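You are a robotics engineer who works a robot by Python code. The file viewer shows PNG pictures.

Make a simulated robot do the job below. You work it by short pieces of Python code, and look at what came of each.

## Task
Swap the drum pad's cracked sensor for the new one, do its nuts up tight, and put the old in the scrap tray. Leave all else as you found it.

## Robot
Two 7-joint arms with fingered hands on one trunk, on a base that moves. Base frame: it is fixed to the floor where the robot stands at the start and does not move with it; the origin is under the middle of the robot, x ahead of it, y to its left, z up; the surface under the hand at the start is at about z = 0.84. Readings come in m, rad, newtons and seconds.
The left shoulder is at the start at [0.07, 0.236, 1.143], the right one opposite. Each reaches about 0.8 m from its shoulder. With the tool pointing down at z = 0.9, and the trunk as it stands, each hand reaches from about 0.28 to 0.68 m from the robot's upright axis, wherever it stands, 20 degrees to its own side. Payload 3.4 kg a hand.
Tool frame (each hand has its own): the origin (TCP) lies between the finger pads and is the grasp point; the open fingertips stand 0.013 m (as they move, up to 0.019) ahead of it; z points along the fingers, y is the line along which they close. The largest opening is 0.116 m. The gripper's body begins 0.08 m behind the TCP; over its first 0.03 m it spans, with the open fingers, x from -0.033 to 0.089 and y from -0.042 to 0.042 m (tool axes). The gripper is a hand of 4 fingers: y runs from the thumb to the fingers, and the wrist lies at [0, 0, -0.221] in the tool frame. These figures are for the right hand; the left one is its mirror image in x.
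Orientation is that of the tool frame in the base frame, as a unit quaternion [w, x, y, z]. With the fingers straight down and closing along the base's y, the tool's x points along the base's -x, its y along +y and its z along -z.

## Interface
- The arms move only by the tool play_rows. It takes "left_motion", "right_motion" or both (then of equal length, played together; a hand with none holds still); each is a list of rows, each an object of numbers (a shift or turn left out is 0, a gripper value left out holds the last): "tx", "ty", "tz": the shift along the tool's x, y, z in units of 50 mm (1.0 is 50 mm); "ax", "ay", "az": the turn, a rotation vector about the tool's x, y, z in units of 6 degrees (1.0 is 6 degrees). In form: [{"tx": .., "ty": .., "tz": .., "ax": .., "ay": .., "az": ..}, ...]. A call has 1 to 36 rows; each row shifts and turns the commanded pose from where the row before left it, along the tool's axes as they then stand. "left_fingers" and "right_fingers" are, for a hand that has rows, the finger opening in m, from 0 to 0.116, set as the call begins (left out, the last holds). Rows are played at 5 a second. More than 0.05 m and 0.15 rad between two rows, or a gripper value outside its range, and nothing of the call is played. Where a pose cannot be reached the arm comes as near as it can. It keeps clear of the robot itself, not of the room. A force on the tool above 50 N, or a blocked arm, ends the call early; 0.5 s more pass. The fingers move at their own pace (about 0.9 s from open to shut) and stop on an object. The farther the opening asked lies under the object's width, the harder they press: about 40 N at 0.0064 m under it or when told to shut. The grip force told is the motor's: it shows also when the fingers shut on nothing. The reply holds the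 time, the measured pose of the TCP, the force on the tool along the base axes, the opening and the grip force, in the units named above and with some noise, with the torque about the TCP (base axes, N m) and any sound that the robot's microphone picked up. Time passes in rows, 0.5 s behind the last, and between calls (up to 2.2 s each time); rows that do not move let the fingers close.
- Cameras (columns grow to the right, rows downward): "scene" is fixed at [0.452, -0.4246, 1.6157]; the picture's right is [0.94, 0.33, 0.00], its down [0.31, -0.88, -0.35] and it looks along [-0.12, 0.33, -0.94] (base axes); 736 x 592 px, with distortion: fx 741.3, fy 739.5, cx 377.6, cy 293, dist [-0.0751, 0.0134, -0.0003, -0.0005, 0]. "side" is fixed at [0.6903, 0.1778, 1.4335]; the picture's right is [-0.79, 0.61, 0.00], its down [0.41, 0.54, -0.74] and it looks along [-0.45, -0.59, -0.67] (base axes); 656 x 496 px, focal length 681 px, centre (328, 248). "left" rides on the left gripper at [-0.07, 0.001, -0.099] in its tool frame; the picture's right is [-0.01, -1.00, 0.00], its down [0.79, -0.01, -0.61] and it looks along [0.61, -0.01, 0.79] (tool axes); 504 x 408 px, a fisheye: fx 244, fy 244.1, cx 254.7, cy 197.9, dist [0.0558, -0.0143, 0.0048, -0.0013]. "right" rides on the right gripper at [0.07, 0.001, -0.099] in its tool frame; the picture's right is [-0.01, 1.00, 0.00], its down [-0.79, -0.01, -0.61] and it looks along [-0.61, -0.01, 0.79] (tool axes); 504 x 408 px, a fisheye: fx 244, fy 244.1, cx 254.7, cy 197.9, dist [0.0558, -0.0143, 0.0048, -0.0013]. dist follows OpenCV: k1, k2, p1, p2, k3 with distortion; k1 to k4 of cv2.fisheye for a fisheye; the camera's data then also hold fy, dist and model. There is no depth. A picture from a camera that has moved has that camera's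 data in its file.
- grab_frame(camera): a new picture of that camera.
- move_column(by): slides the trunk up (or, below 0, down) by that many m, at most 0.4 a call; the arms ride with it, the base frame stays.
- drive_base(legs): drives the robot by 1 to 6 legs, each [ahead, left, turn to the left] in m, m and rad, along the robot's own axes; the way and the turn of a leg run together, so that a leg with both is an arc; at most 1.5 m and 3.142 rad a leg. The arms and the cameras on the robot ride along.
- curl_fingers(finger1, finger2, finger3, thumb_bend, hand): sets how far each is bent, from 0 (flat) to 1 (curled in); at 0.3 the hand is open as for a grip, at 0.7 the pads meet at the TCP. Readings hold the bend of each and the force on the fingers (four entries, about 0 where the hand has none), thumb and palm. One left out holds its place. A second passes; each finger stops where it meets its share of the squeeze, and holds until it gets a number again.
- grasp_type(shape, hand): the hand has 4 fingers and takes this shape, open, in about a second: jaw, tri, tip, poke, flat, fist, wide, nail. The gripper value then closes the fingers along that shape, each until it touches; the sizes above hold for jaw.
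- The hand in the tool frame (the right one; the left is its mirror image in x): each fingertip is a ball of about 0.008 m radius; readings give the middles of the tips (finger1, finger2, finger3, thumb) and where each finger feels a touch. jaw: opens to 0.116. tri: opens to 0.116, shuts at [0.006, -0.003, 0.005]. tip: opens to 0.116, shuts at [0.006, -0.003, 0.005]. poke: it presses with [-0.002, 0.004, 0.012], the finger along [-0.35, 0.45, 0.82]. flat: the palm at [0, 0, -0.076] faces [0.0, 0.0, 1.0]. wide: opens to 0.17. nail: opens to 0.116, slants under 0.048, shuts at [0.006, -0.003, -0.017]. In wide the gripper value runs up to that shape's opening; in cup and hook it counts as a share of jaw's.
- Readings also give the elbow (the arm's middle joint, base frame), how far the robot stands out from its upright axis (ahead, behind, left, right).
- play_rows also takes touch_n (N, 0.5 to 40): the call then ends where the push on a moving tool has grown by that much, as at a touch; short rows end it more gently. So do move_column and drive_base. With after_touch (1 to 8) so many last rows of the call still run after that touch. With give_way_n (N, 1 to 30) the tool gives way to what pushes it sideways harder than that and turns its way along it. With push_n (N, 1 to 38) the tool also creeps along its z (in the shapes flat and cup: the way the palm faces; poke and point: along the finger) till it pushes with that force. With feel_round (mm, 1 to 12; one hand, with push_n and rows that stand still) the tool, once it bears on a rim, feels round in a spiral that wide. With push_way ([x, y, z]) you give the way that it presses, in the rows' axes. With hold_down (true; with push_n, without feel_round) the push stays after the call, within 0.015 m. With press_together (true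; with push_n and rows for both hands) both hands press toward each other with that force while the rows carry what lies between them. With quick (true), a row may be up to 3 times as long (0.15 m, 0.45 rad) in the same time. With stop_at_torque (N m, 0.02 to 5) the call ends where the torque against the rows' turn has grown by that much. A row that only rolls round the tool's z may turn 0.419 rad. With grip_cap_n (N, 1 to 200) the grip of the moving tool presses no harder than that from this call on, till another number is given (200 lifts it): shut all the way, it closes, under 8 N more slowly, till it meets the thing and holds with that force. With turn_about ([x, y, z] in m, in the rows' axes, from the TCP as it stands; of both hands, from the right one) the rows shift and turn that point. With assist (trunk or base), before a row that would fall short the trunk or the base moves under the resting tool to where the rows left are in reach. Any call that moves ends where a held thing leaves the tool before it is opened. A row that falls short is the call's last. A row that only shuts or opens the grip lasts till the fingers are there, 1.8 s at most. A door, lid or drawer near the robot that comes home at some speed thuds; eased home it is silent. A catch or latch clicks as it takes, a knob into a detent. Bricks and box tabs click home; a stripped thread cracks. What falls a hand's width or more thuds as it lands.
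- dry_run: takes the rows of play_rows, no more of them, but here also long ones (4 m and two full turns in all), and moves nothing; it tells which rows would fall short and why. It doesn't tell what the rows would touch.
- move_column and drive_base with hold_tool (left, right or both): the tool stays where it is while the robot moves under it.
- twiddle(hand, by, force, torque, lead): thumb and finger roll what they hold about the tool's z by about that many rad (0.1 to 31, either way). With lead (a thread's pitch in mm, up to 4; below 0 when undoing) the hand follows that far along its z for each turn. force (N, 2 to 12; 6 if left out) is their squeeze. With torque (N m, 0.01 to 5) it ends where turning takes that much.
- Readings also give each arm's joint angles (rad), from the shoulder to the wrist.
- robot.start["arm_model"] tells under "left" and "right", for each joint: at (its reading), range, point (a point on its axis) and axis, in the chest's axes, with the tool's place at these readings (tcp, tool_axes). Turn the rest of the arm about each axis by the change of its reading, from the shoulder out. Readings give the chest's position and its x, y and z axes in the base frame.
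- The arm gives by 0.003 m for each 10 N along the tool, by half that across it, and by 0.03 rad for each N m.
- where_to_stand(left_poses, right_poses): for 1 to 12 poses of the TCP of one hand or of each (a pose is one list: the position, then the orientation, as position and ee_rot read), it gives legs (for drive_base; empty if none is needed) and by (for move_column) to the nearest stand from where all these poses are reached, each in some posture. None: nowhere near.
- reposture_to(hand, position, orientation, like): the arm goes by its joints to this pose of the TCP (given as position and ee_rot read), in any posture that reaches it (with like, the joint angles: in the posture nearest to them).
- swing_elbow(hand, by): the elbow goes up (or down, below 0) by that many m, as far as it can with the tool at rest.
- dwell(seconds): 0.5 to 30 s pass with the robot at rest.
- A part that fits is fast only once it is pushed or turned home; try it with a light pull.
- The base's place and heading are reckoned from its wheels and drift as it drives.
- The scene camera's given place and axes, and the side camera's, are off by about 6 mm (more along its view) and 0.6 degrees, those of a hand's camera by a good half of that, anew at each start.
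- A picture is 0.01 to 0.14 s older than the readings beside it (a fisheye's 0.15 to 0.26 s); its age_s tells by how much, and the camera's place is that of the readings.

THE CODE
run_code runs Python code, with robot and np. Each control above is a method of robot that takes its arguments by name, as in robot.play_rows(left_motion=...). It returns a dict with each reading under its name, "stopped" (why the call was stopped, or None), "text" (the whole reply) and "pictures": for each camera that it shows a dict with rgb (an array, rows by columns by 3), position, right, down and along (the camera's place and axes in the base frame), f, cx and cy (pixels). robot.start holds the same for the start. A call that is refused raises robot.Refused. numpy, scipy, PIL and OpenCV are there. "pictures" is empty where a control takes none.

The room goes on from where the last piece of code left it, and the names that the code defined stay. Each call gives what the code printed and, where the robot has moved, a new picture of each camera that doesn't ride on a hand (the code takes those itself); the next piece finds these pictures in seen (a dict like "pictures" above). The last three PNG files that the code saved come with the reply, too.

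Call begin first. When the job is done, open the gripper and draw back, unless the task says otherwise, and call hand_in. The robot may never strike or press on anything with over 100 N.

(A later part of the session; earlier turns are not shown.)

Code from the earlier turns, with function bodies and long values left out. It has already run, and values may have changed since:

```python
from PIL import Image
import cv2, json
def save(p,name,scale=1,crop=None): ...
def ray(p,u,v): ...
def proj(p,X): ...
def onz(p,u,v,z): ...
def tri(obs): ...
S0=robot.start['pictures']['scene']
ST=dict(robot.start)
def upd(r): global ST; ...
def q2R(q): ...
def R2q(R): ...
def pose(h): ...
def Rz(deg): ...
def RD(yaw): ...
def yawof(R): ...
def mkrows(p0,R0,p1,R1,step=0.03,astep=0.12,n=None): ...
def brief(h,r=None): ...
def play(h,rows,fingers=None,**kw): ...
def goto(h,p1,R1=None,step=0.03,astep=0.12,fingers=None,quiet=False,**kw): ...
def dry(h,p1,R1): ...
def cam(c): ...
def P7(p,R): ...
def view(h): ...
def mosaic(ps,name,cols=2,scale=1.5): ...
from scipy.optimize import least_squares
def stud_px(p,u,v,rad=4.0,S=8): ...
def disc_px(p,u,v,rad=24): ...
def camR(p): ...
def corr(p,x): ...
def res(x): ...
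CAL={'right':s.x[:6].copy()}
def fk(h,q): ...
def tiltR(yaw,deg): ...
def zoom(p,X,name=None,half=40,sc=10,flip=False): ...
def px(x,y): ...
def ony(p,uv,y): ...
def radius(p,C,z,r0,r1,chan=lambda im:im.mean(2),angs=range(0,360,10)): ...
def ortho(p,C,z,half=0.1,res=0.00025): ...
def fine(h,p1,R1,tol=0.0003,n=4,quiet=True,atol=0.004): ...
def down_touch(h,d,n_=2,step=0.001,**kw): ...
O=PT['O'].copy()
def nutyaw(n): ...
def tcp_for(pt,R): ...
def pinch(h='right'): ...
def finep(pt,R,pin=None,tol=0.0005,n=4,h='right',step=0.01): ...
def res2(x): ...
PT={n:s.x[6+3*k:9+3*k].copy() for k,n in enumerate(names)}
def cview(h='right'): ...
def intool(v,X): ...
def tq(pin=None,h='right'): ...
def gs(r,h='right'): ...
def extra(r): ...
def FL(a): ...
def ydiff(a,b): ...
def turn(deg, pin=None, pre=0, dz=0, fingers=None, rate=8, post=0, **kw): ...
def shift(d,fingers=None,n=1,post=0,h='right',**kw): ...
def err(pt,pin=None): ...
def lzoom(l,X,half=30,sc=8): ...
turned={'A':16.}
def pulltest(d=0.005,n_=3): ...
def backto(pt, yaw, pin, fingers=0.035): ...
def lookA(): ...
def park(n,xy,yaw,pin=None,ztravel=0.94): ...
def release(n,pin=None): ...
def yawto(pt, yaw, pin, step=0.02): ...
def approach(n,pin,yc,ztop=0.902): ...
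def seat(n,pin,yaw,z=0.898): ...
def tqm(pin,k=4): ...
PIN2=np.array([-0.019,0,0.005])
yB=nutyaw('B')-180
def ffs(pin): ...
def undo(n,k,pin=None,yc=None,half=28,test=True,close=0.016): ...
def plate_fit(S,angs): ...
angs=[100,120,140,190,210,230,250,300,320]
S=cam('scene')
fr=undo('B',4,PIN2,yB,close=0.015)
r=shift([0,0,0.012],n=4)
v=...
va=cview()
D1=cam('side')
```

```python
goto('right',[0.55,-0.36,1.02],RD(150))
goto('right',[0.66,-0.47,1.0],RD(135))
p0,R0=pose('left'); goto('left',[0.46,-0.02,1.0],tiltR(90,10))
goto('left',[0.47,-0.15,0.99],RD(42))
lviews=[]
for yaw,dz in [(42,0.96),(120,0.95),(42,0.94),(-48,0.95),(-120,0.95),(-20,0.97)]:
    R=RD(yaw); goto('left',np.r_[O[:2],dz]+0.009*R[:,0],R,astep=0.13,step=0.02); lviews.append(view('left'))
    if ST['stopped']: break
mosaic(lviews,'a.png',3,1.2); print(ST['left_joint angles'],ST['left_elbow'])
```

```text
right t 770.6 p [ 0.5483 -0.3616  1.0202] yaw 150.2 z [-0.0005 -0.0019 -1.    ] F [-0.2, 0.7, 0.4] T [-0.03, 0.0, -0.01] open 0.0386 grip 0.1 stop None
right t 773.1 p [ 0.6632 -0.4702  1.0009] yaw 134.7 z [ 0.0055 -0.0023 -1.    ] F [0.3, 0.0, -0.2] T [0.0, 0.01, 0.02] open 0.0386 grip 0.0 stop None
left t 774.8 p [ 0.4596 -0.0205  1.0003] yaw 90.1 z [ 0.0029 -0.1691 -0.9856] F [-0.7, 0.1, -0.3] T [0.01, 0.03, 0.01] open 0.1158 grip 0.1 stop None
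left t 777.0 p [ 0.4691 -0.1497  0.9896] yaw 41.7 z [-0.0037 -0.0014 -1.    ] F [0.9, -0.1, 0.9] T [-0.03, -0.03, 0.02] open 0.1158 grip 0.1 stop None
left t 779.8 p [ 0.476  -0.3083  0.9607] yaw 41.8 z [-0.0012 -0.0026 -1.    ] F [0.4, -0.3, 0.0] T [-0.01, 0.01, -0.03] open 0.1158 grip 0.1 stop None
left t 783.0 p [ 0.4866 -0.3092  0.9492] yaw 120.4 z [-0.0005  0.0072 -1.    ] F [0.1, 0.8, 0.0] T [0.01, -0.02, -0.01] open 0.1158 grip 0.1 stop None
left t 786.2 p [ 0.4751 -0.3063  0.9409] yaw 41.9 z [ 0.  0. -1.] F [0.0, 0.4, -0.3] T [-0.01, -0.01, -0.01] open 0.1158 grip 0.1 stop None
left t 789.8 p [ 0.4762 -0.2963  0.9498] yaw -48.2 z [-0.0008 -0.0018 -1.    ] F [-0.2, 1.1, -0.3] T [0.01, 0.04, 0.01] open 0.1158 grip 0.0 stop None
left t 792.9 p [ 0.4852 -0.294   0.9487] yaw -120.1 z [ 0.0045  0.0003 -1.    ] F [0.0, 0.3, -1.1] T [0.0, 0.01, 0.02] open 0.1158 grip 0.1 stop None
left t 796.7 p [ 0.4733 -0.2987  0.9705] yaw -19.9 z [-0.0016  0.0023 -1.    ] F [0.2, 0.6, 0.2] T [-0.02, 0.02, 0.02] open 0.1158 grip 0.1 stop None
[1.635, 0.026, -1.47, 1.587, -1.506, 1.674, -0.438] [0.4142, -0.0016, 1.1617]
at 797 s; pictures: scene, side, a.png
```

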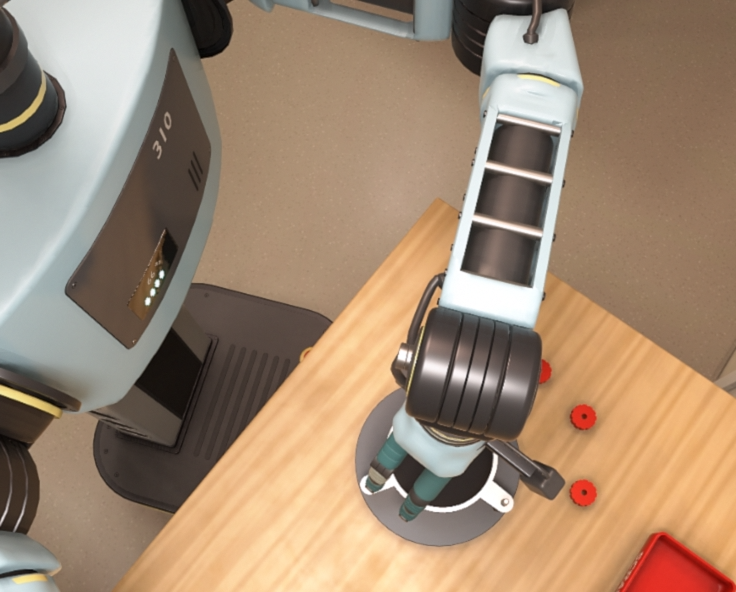

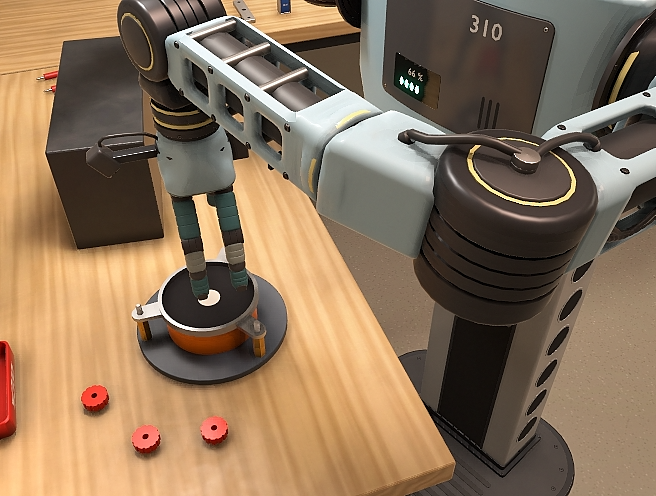

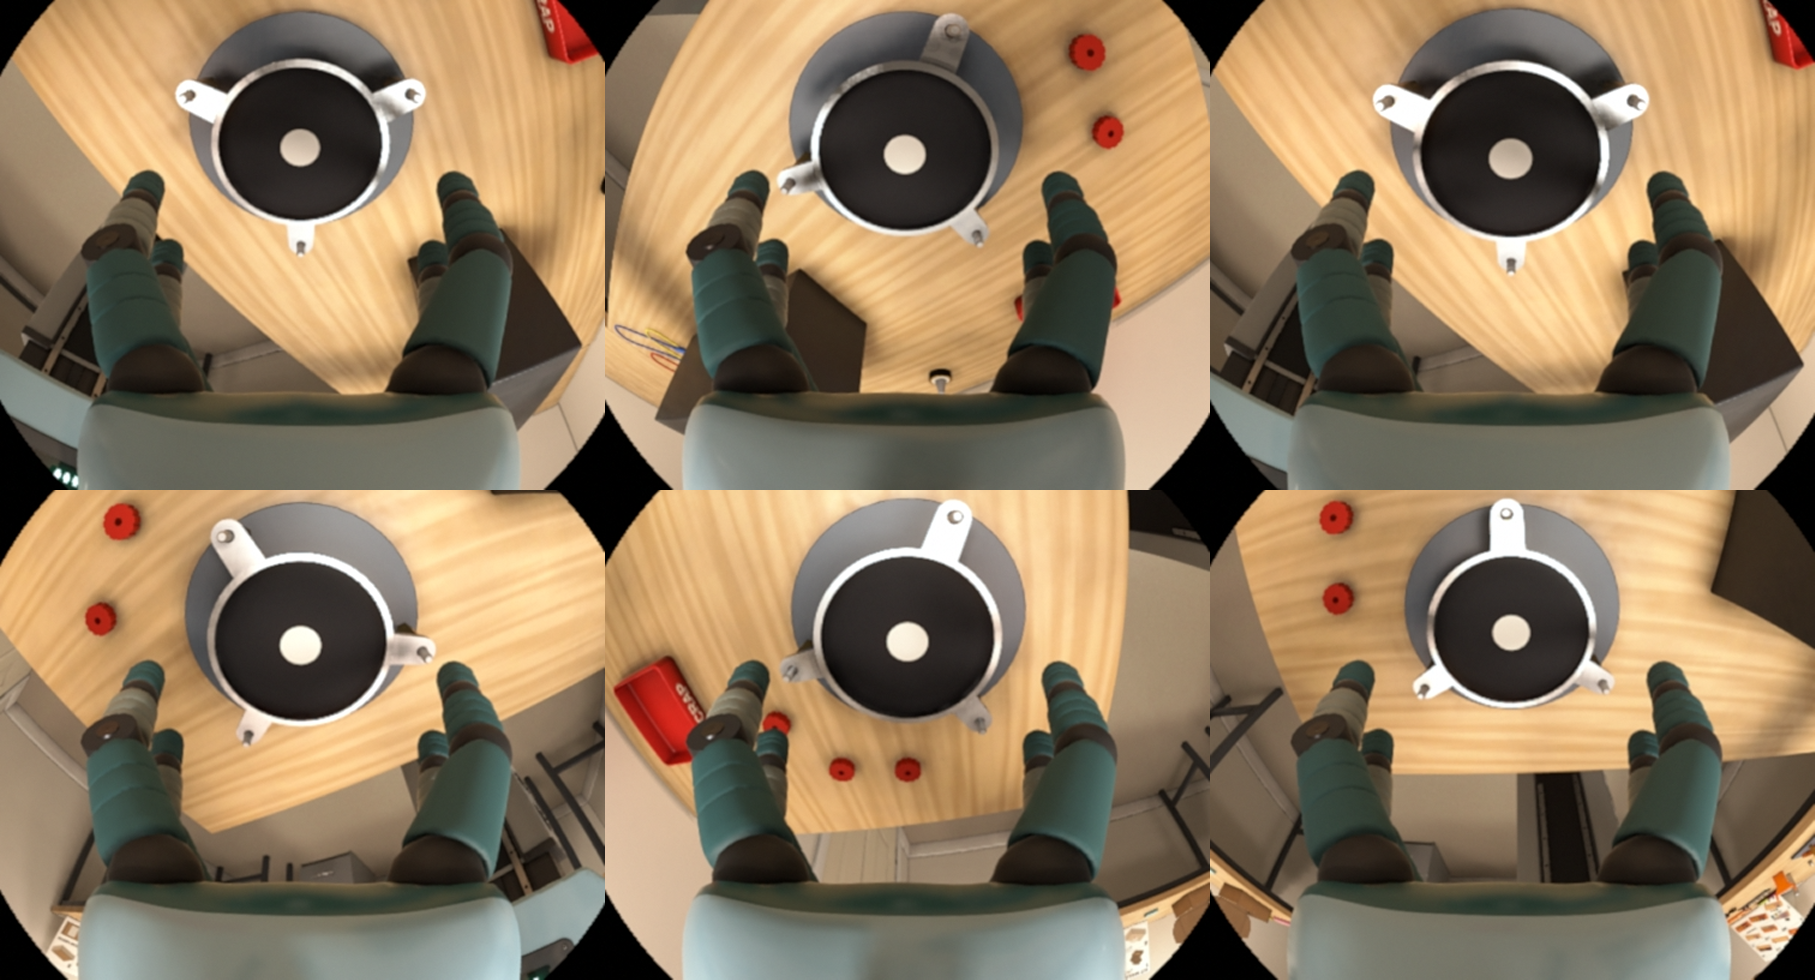

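```python
lobs=[]
for i,p in enumerate(lviews):
    uv=proj(p,PT['O']); uv=disc_px(p,*uv,rad=30); uv=disc_px(p,*uv,rad=27); lobs.append(np.array(uv)); print(uv,onz(p,*uv,0.8861),yawof(p['tool'][1]))
def resl(x):
    out=[]
    for p,uv in zip(lviews,lobs): out+=list((proj(corr(p,x[:6]),np.r_[x[6:8],0.8861])-uv)/0.8)
    return np.r_[out,x[:3]/0.003,x[3:6]/0.006]
sl=least_squares(resl,np.r_[np.zeros(6),O[:2]],x_scale=0.001); print(sl.x,sl.fun[:12]*0.8)
CAL['left']=sl.x[:6].copy(); OL=np.r_[sl.x[6:8],0.8861]
p=corr(lviews[-1],CAL['left']); Image.fromarray(ortho(p,OL,0.894,0.1,0.0002)).save('a.png')
r=upd(robot.grasp_type(shape='wide',hand='left')); print(ST['left_opening'],ST['left_fingertips'])
for o in [0.13,0.12,0.105]:
    play('left',[{}]*3,fingers=o); print(o,ST['left_opening'],ST['left_fingertips'])
```

```text
(np.float64(249.6051226967818), np.float64(122.79744620945306)) [ 0.4791 -0.2979  0.8861] 41.83649536619263
(np.float64(249.37929822740924), np.float64(128.45297732733258)) [ 0.4774 -0.3018  0.8861] 120.25376385598426
(np.float64(250.03962817800246), np.float64(131.9873615916875)) [ 0.4784 -0.298   0.8861] 41.94342112216399
(np.float64(250.040542336349), np.float64(128.91285817084898)) [ 0.4834 -0.2983  0.8861] -47.90175313124517
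(np.float64(251.58924985584213), np.float64(125.97384389227196)) [ 0.4847 -0.3019  0.8861] -119.9988078979568
(np.float64(250.6383717614433), np.float64(118.44130781780966)) [ 0.4818 -0.2978  0.8861] -20.0359765509678
[ 0.0033  0.0001 -0.0003 -0.0003  0.0008 -0.0004  0.4809 -0.3005] [-0.3485  0.4775  0.411   0.8734  0.1947 -0.3028 -0.2043  0.0121  0.8195 -0.8789 -0.8203 -0.16  ]
0.1684 [[-0.0194, 0.093, -0.0133], [0.0188, 0.0927, -0.0126], [0.0184, -0.0926, -0.0118], [-0.0182, -0.0939, -0.0128]]
0.13 0.1312 [[-0.019, 0.0723, 0.0013], [0.0193, 0.0724, 0.0011], [0.0194, -0.0723, 0.001], [-0.0187, -0.0728, -0.0008]]
0.12 0.1198 [[-0.0185, 0.0683, 0.003], [0.0192, 0.0681, 0.0034], [0.0191, -0.0681, 0.004], [-0.0192, -0.0687, 0.0043]]
0.105 0.1057 [[-0.0188, 0.0601, 0.0053], [0.0194, 0.0602, 0.0054], [0.019, -0.0601, 0.0049], [-0.0182, -0.0602, 0.0051]]
at 803 s; pictures: scene, side, a.png
```

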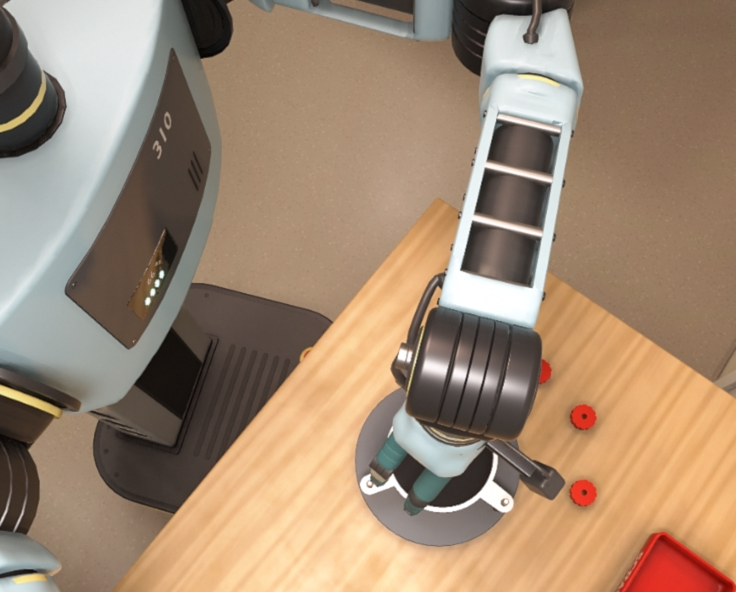

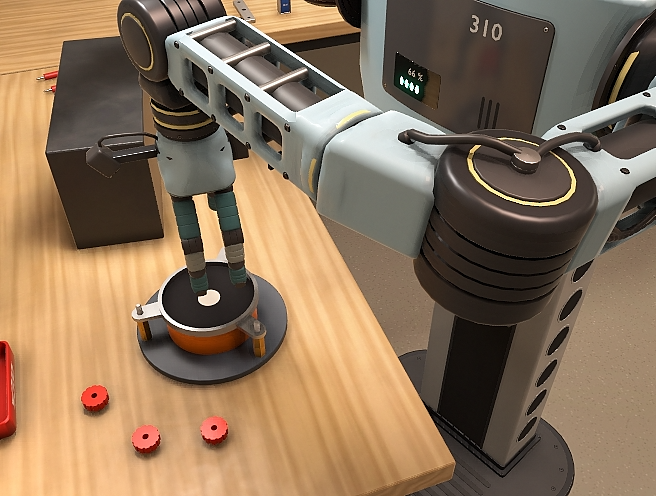

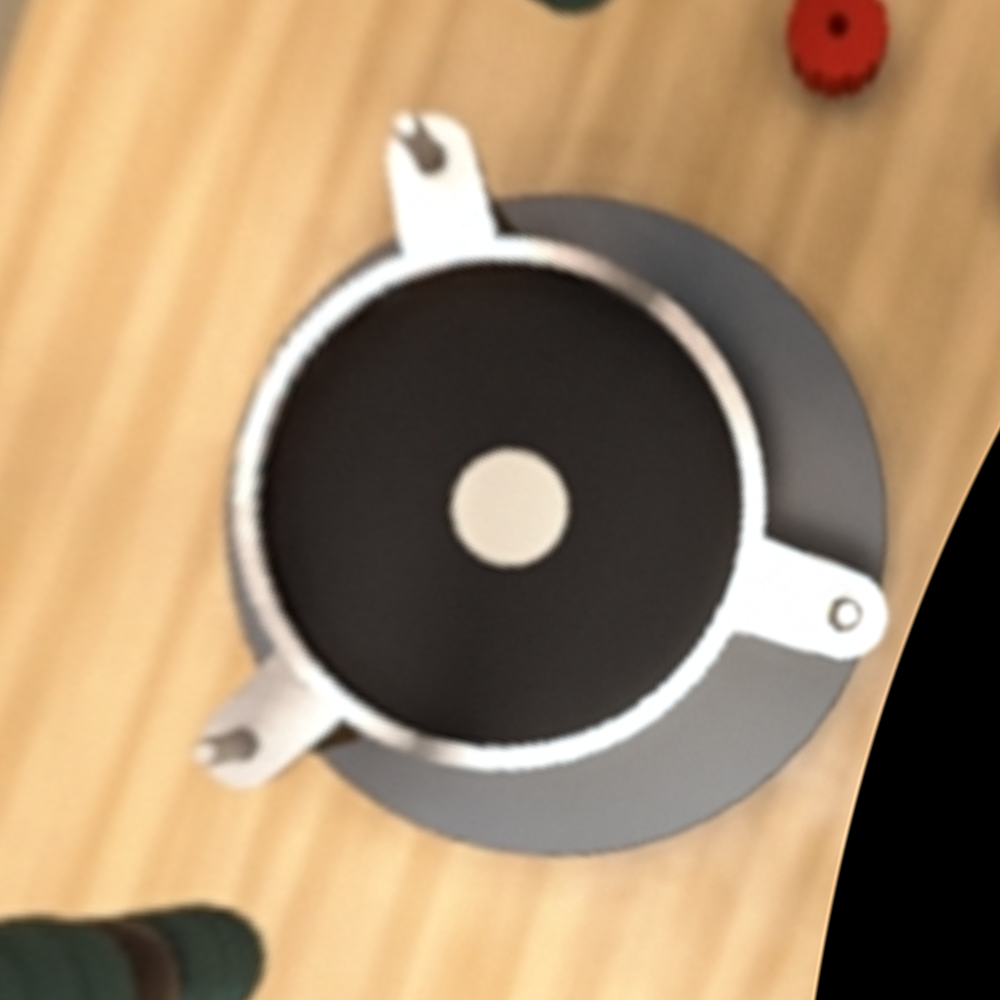

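```python
play('left',[{}]*3,fingers=0.124)
RLd=RD(-18); uB=-RLd[:,0]; Z0=np.zeros(3)
G=np.r_[OL[:2],0.8945]+0.009*uB
goto('left',G+[0,0,0.03],RLd,step=0.01)
print(finep(G+[0,0,0.02],RLd,Z0,h='left',tol=0.0008,n=3))
v=cview('left'); X=onz(v,*disc_px(v,*proj(v,OL),rad=33),0.8861); print(X,intool(v,X))
p0,R0=pose('left'); r=play('left',mkrows(p0,R0,G,RLd,0.002),touch_n=3); brief('left')
print(finep(G,RLd,Z0,h='left',tol=0.0008,n=3))
v=cview('left'); X=onz(v,*disc_px(v,*proj(v,OL),rad=38),0.8861); print(X,intool(v,X))
save(v,'a.png',2); save(cam('side'),'b.png',4,(110,200,330,400))
```

```text
left t 805.7 p [ 0.489  -0.304   0.9246] yaw -17.9 z [-0.0012 -0.0079 -1.    ] F [-0.3, 0.8, -0.5] T [-0.01, -0.02, 0.0] open 0.1242 grip 0.1 stop None
[ 1.1264 -0.4278 -1.    ]
[ 0.4817 -0.3024  0.8861] [ 0.0089 -0.0013  0.0276]
left t 810.9 p [ 0.4879 -0.3036  0.8943] yaw -17.9 z [ 0.004  -0.0006 -1.    ] F [0.4, -0.6, -0.8] T [0.01, -0.01, 0.01] open 0.1242 grip 0.0 stop None
[-0.6736  1.7722 -0.2   ]
[ 0.4814 -0.3023  0.8861] [ 0.0069 -0.0032  0.0083]
at 813 s; pictures: scene, side, a.png, b.png
```

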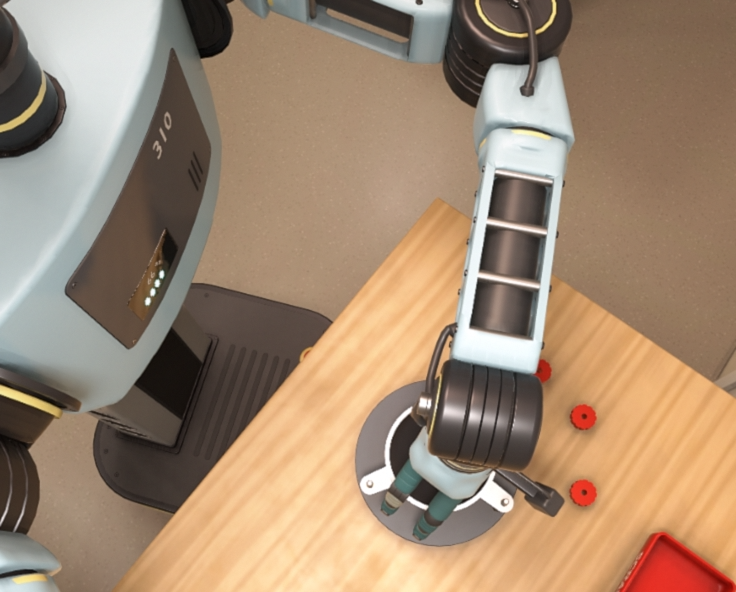

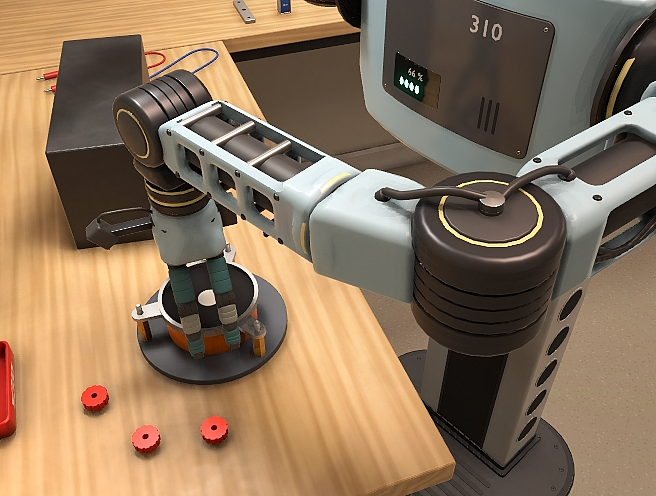

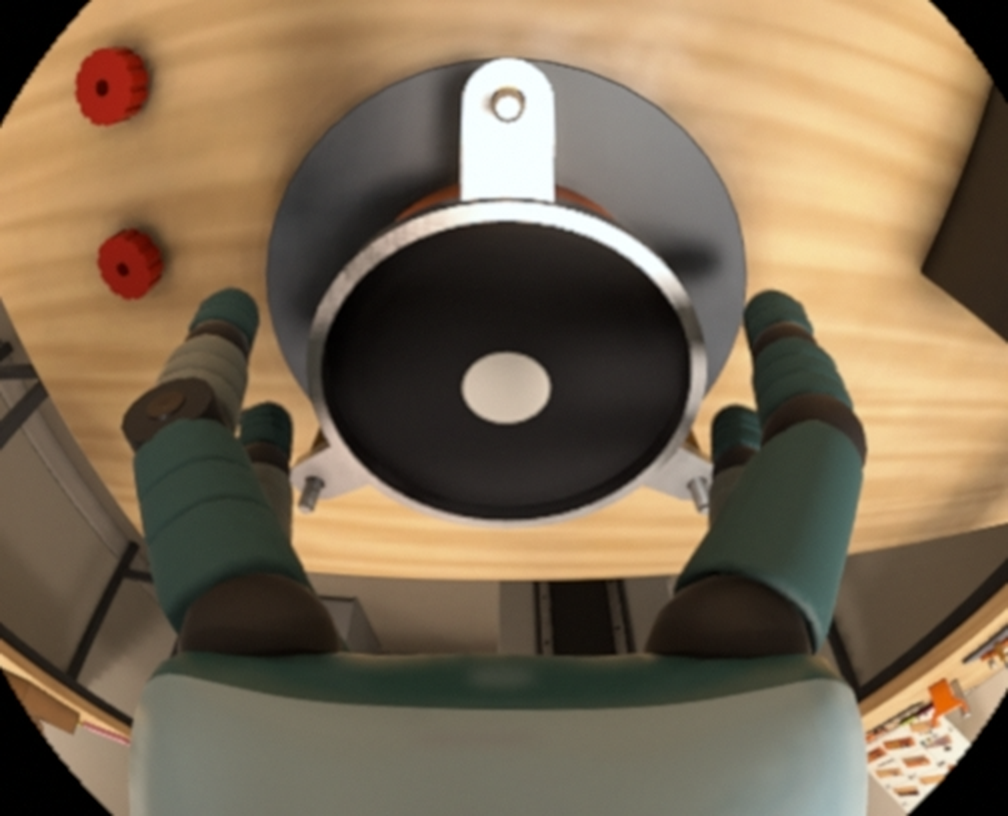

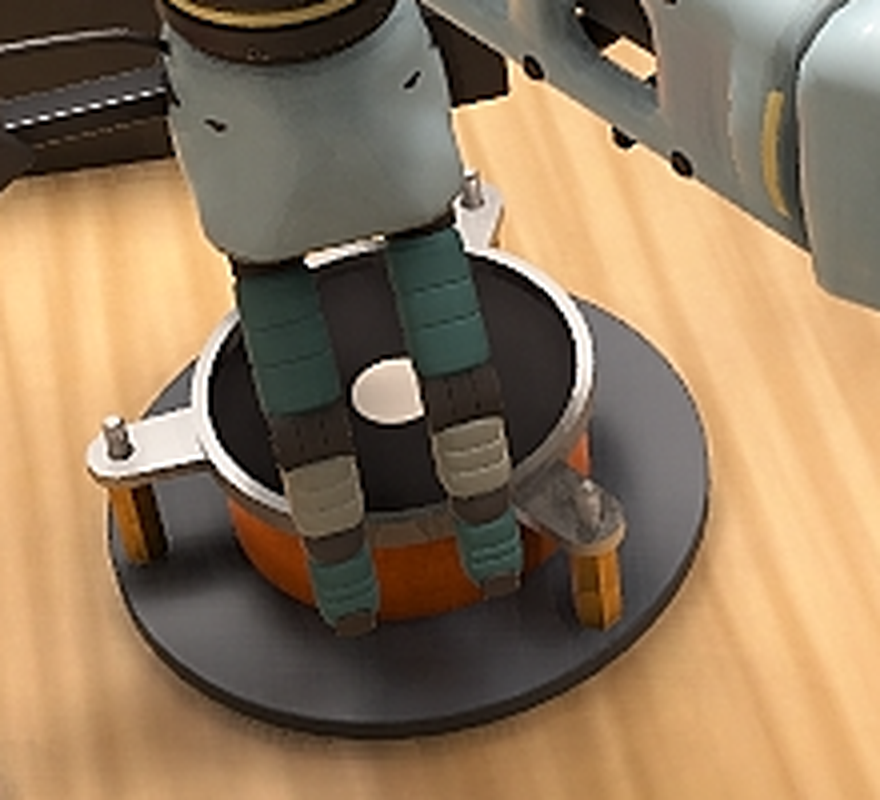

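```python
def lidrel(v):
    X=onz(v,*disc_px(v,*proj(v,np.r_[pose('left')[0][:2]-0.009*uB[:2],pose('left')[0][2]-0.0083]),rad=38),pose('left')[0][2]-0.0083); return intool(v,X)
for i in range(3):
    v=cview('left'); d=lidrel(v)-[0.009,-0.001,0]; d[2]=0; print(d)
    if np.linalg.norm(d)<0.0009: break
    p0,R0=pose('left'); shift(R0@d*0.8+[0,0,0.8945-p0[2]],h='left',post=1)
r=play('left',[{}]*8,fingers=0.09,grip_cap_n=12); brief('left'); gs(r,'left')
v=cview('left'); print(lidrel(v)); save(v,'a.png',2); save(cam('side'),'b.png',4,(110,200,330,400))
```

```text
[-0.002  -0.0022  0.    ]
[ 0.0015 -0.0007  0.    ]
[ 0.0016 -0.0007  0.    ]
left t 818.8 p [ 0.4878 -0.3045  0.8952] yaw -17.9 z [-0.0099  0.0016 -1.    ] F [1.0, 0.7, 0.5] T [-0.01, -0.01, -0.02] open 0.1003 grip 12.0 stop None
  tips [[-0.0191, 0.053, 0.0072], [0.0191, 0.0578, 0.0052], [0.0186, -0.0579, 0.0054], [-0.019, -0.0517, 0.0069]] touch [[-0.0157, 0.0477, 0.0043], [0.0179, 0.0532, 0.0029], [0.0182, -0.0523, 0.0042], [-0.0159, -0.0473, 0.0049]] ff [8.5, 11.0, 11.3, 0.0, 6.6, 0.0]
[ 0.0056 -0.0012  0.0084]
at 819 s; pictures: scene, side, a.png, b.png
```

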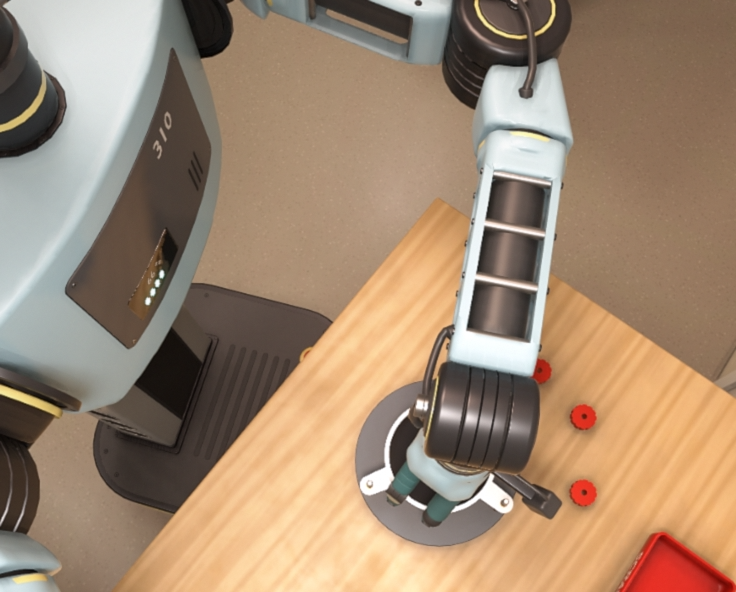

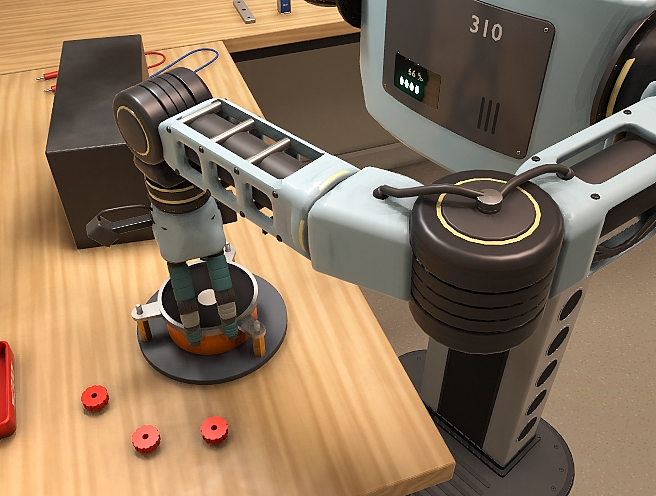

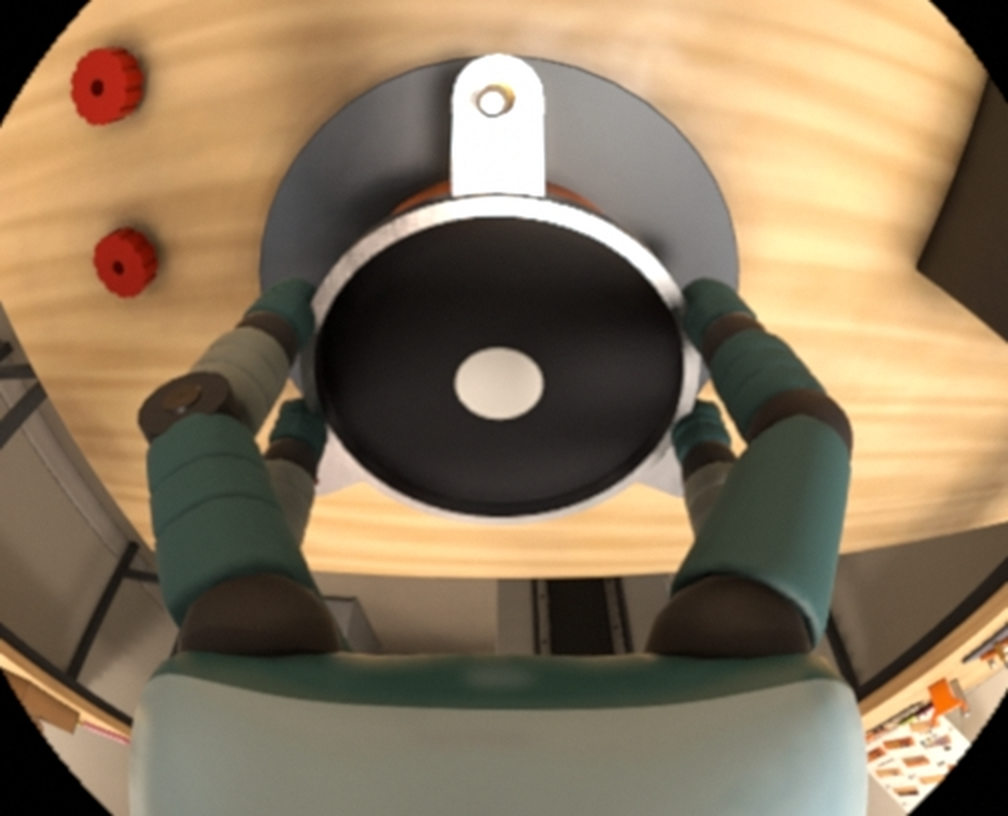

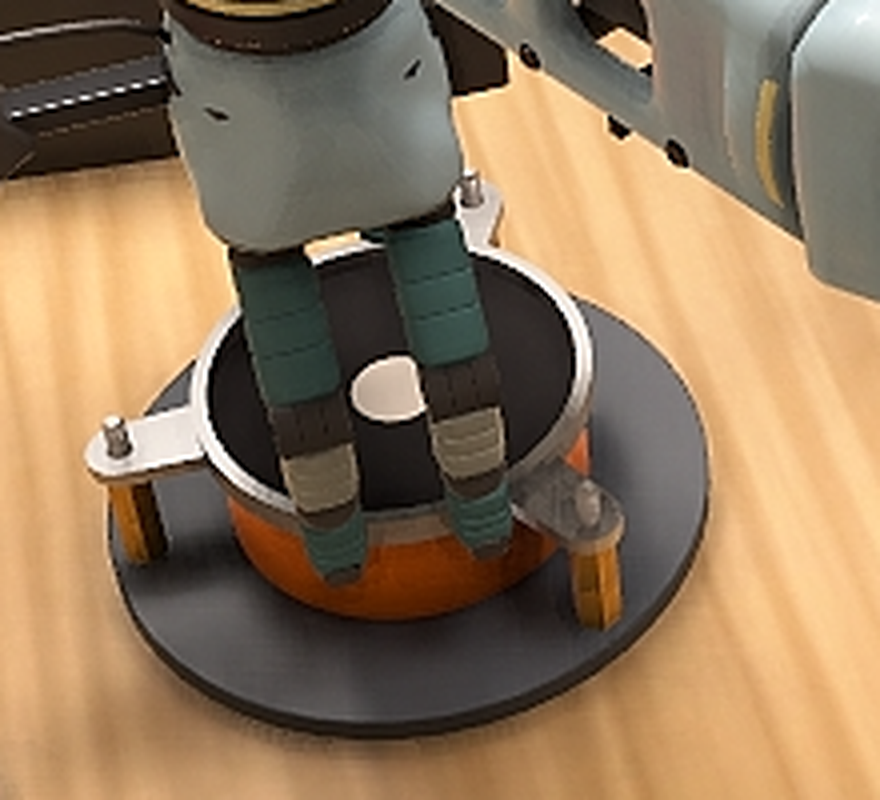

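```python
teach=[]
def snap():
    v=cview('left'); teach.append(dict(l=v,side=cam('side'),scene=cam('scene'),r=cam('right'),pose=pose('left'))); return v
snap(); G0=pose('left')
for k in range(5):
    p0,R0=pose('left')
    r=play('left',mkrows(p0,R0,p0+[0,0,0.0045],R0,n=4),touch_n=4); brief('left'); snap()
    if r['stopped']: break
gs(r,'left')
mosaic([dict(rgb=t['l']['rgb'][:280,100:400]) for t in teach],'a.png',3,2)
mosaic([dict(rgb=t['side']['rgb'][220:390,120:300]) for t in teach],'b.png',3,3)
```

```text
left t 821.0 p [ 0.4877 -0.3049  0.8986] yaw -17.9 z [-0.0099  0.0016 -1.    ] F [0.3, 1.0, -0.7] T [-0.01, -0.02, -0.05] open 0.1003 grip 12.1 stop None
left t 822.6 p [ 0.4883 -0.3045  0.9035] yaw -17.9 z [-0.0099  0.0016 -1.    ] F [0.6, 1.5, -1.4] T [0.0, -0.01, -0.05] open 0.1002 grip 12.2 stop None
left t 824.2 p [ 0.4881 -0.3052  0.9077] yaw -17.9 z [-0.0099  0.0016 -1.    ] F [0.7, 2.4, -1.2] T [0.0, -0.01, 0.0] open 0.1005 grip 12.0 stop None
left t 825.9 p [ 0.4878 -0.3056  0.9125] yaw -17.9 z [-0.0099  0.0016 -1.    ] F [0.8, 0.5, -0.9] T [-0.04, -0.03, -0.02] open 0.1002 grip 12.2 stop None
left t 827.5 p [ 0.4882 -0.3058  0.9161] yaw -17.9 z [-0.0099  0.0016 -1.    ] F [0.0, -0.3, -0.5] T [-0.02, -0.01, 0.01] open 0.1005 grip 12.1 stop None
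  tips [[-0.0188, 0.0517, 0.0076], [0.019, 0.0575, 0.0046], [0.0191, -0.0574, 0.0048], [-0.0189, -0.0533, 0.0053]] touch [[-0.0158, 0.0473, 0.0049], [0.0167, 0.0516, 0.0042], [0.018, -0.0535, 0.0035], [-0.0159, -0.0483, 0.004]] ff [7.8, 11.4, 11.3, 0.0, 8.0, 0.0]
at 828 s; pictures: scene, side, a.png, b.png
```

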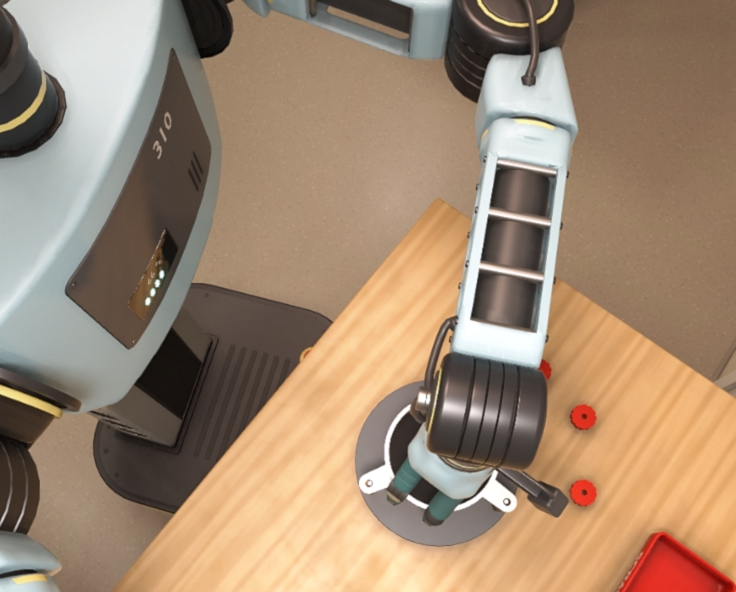

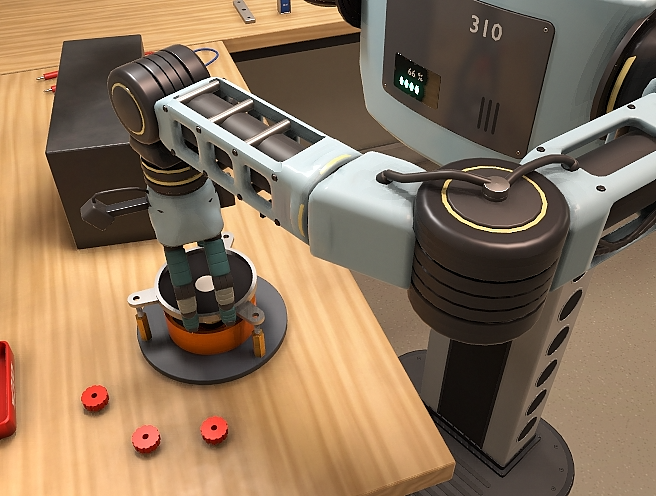

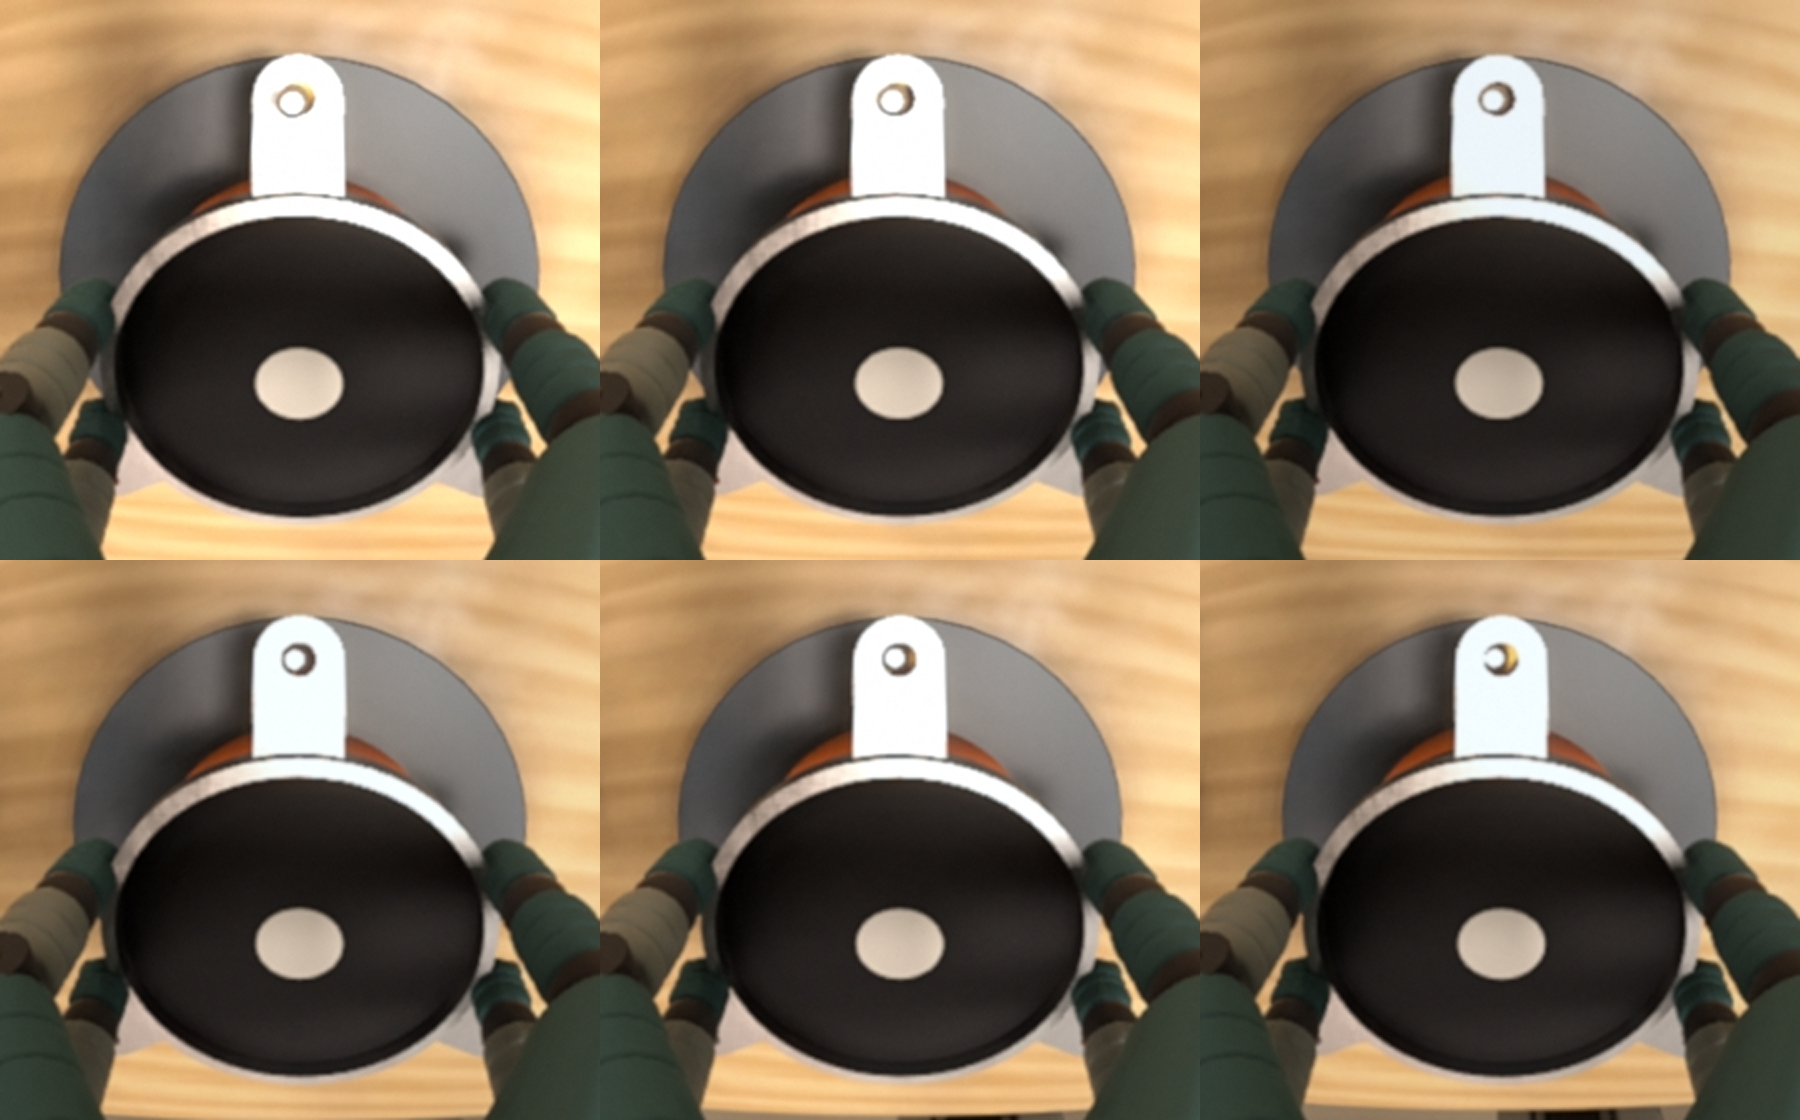

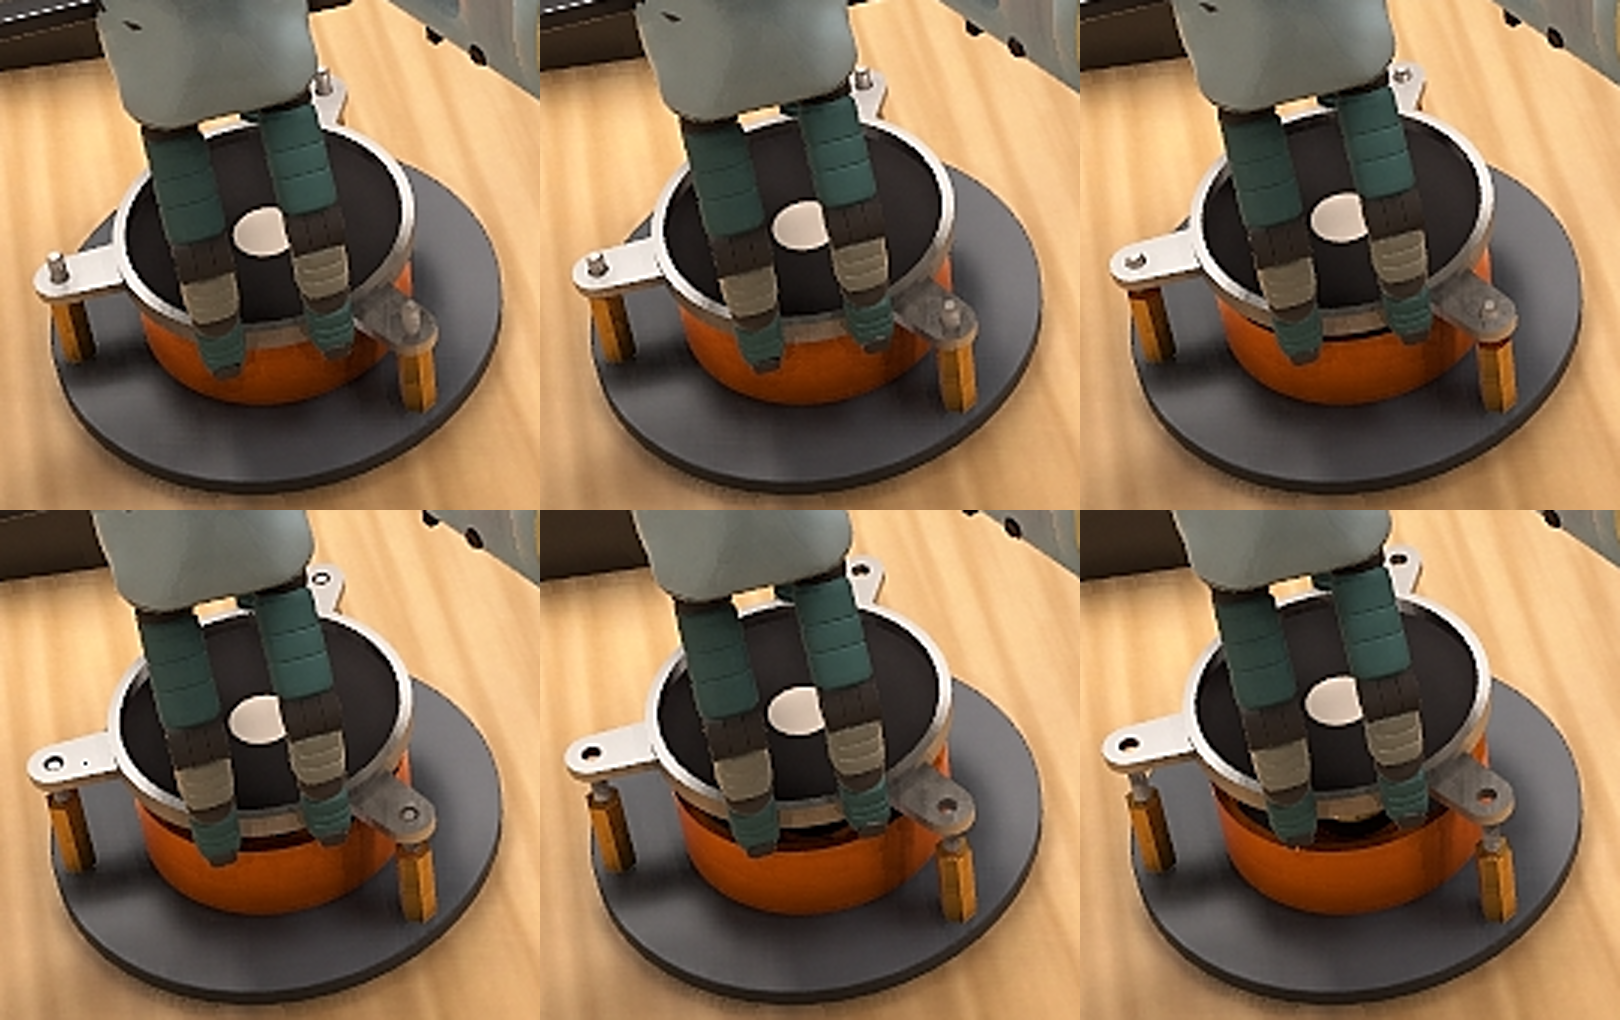

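```python
p0,RG=pose('left'); RG=RG.copy()
goto('left',[p0[0],p0[1],0.945],RG,step=0.008)
goto('left',[0.45,-0.085,0.945],RG,step=0.015)
r=goto('left',[0.45,-0.085,0.875],RG,step=0.012); gs(r,'left')
v=cview('left'); print(disc_px(v,249,191,38),disc_px(teach[-1]['l'],249,191,38))
S2=cam('scene'); D2=cam('side'); save(S2,'a.png',5,(345,365,535,555)); save(D2,'b.png',5,(110,220,310,400))
```

```text
left t 829.3 p [ 0.488  -0.3062  0.9458] yaw -17.9 z [-0.0099  0.0016 -1.    ] F [0.3, -0.7, -1.0] T [0.01, -0.03, -0.01] open 0.1001 grip 11.8 stop None
left t 832.9 p [ 0.4493 -0.0838  0.9447] yaw -17.9 z [-0.0102 -0.0004 -0.9999] F [-0.4, -0.6, -0.7] T [-0.01, 0.0, 0.01] open 0.1 grip 11.8 stop None
left t 834.6 p [ 0.4505 -0.0831  0.875 ] yaw -17.9 z [-0.0102 -0.0004 -0.9999] F [0.0, 0.1, -0.1] T [0.0, -0.05, -0.02] open 0.1 grip 11.6 stop None
  tips [[-0.0192, 0.0523, 0.0061], [0.019, 0.0575, 0.0046], [0.0191, -0.0574, 0.0048], [-0.0189, -0.0533, 0.0053]] touch [[-0.0153, 0.0475, 0.0046], [0.0183, 0.0514, 0.004], [0.0182, -0.0529, 0.0035], [-0.0161, -0.0482, 0.0035]] ff [8.7, 11.6, 12.5, 0.0, 7.5, 0.0]
(np.float64(250.27970566142764), np.float64(192.02931725085386)) (np.float64(250.22231489991023), np.float64(191.61787242953096))
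at 835 s; pictures: scene, side, a.png, b.png
```

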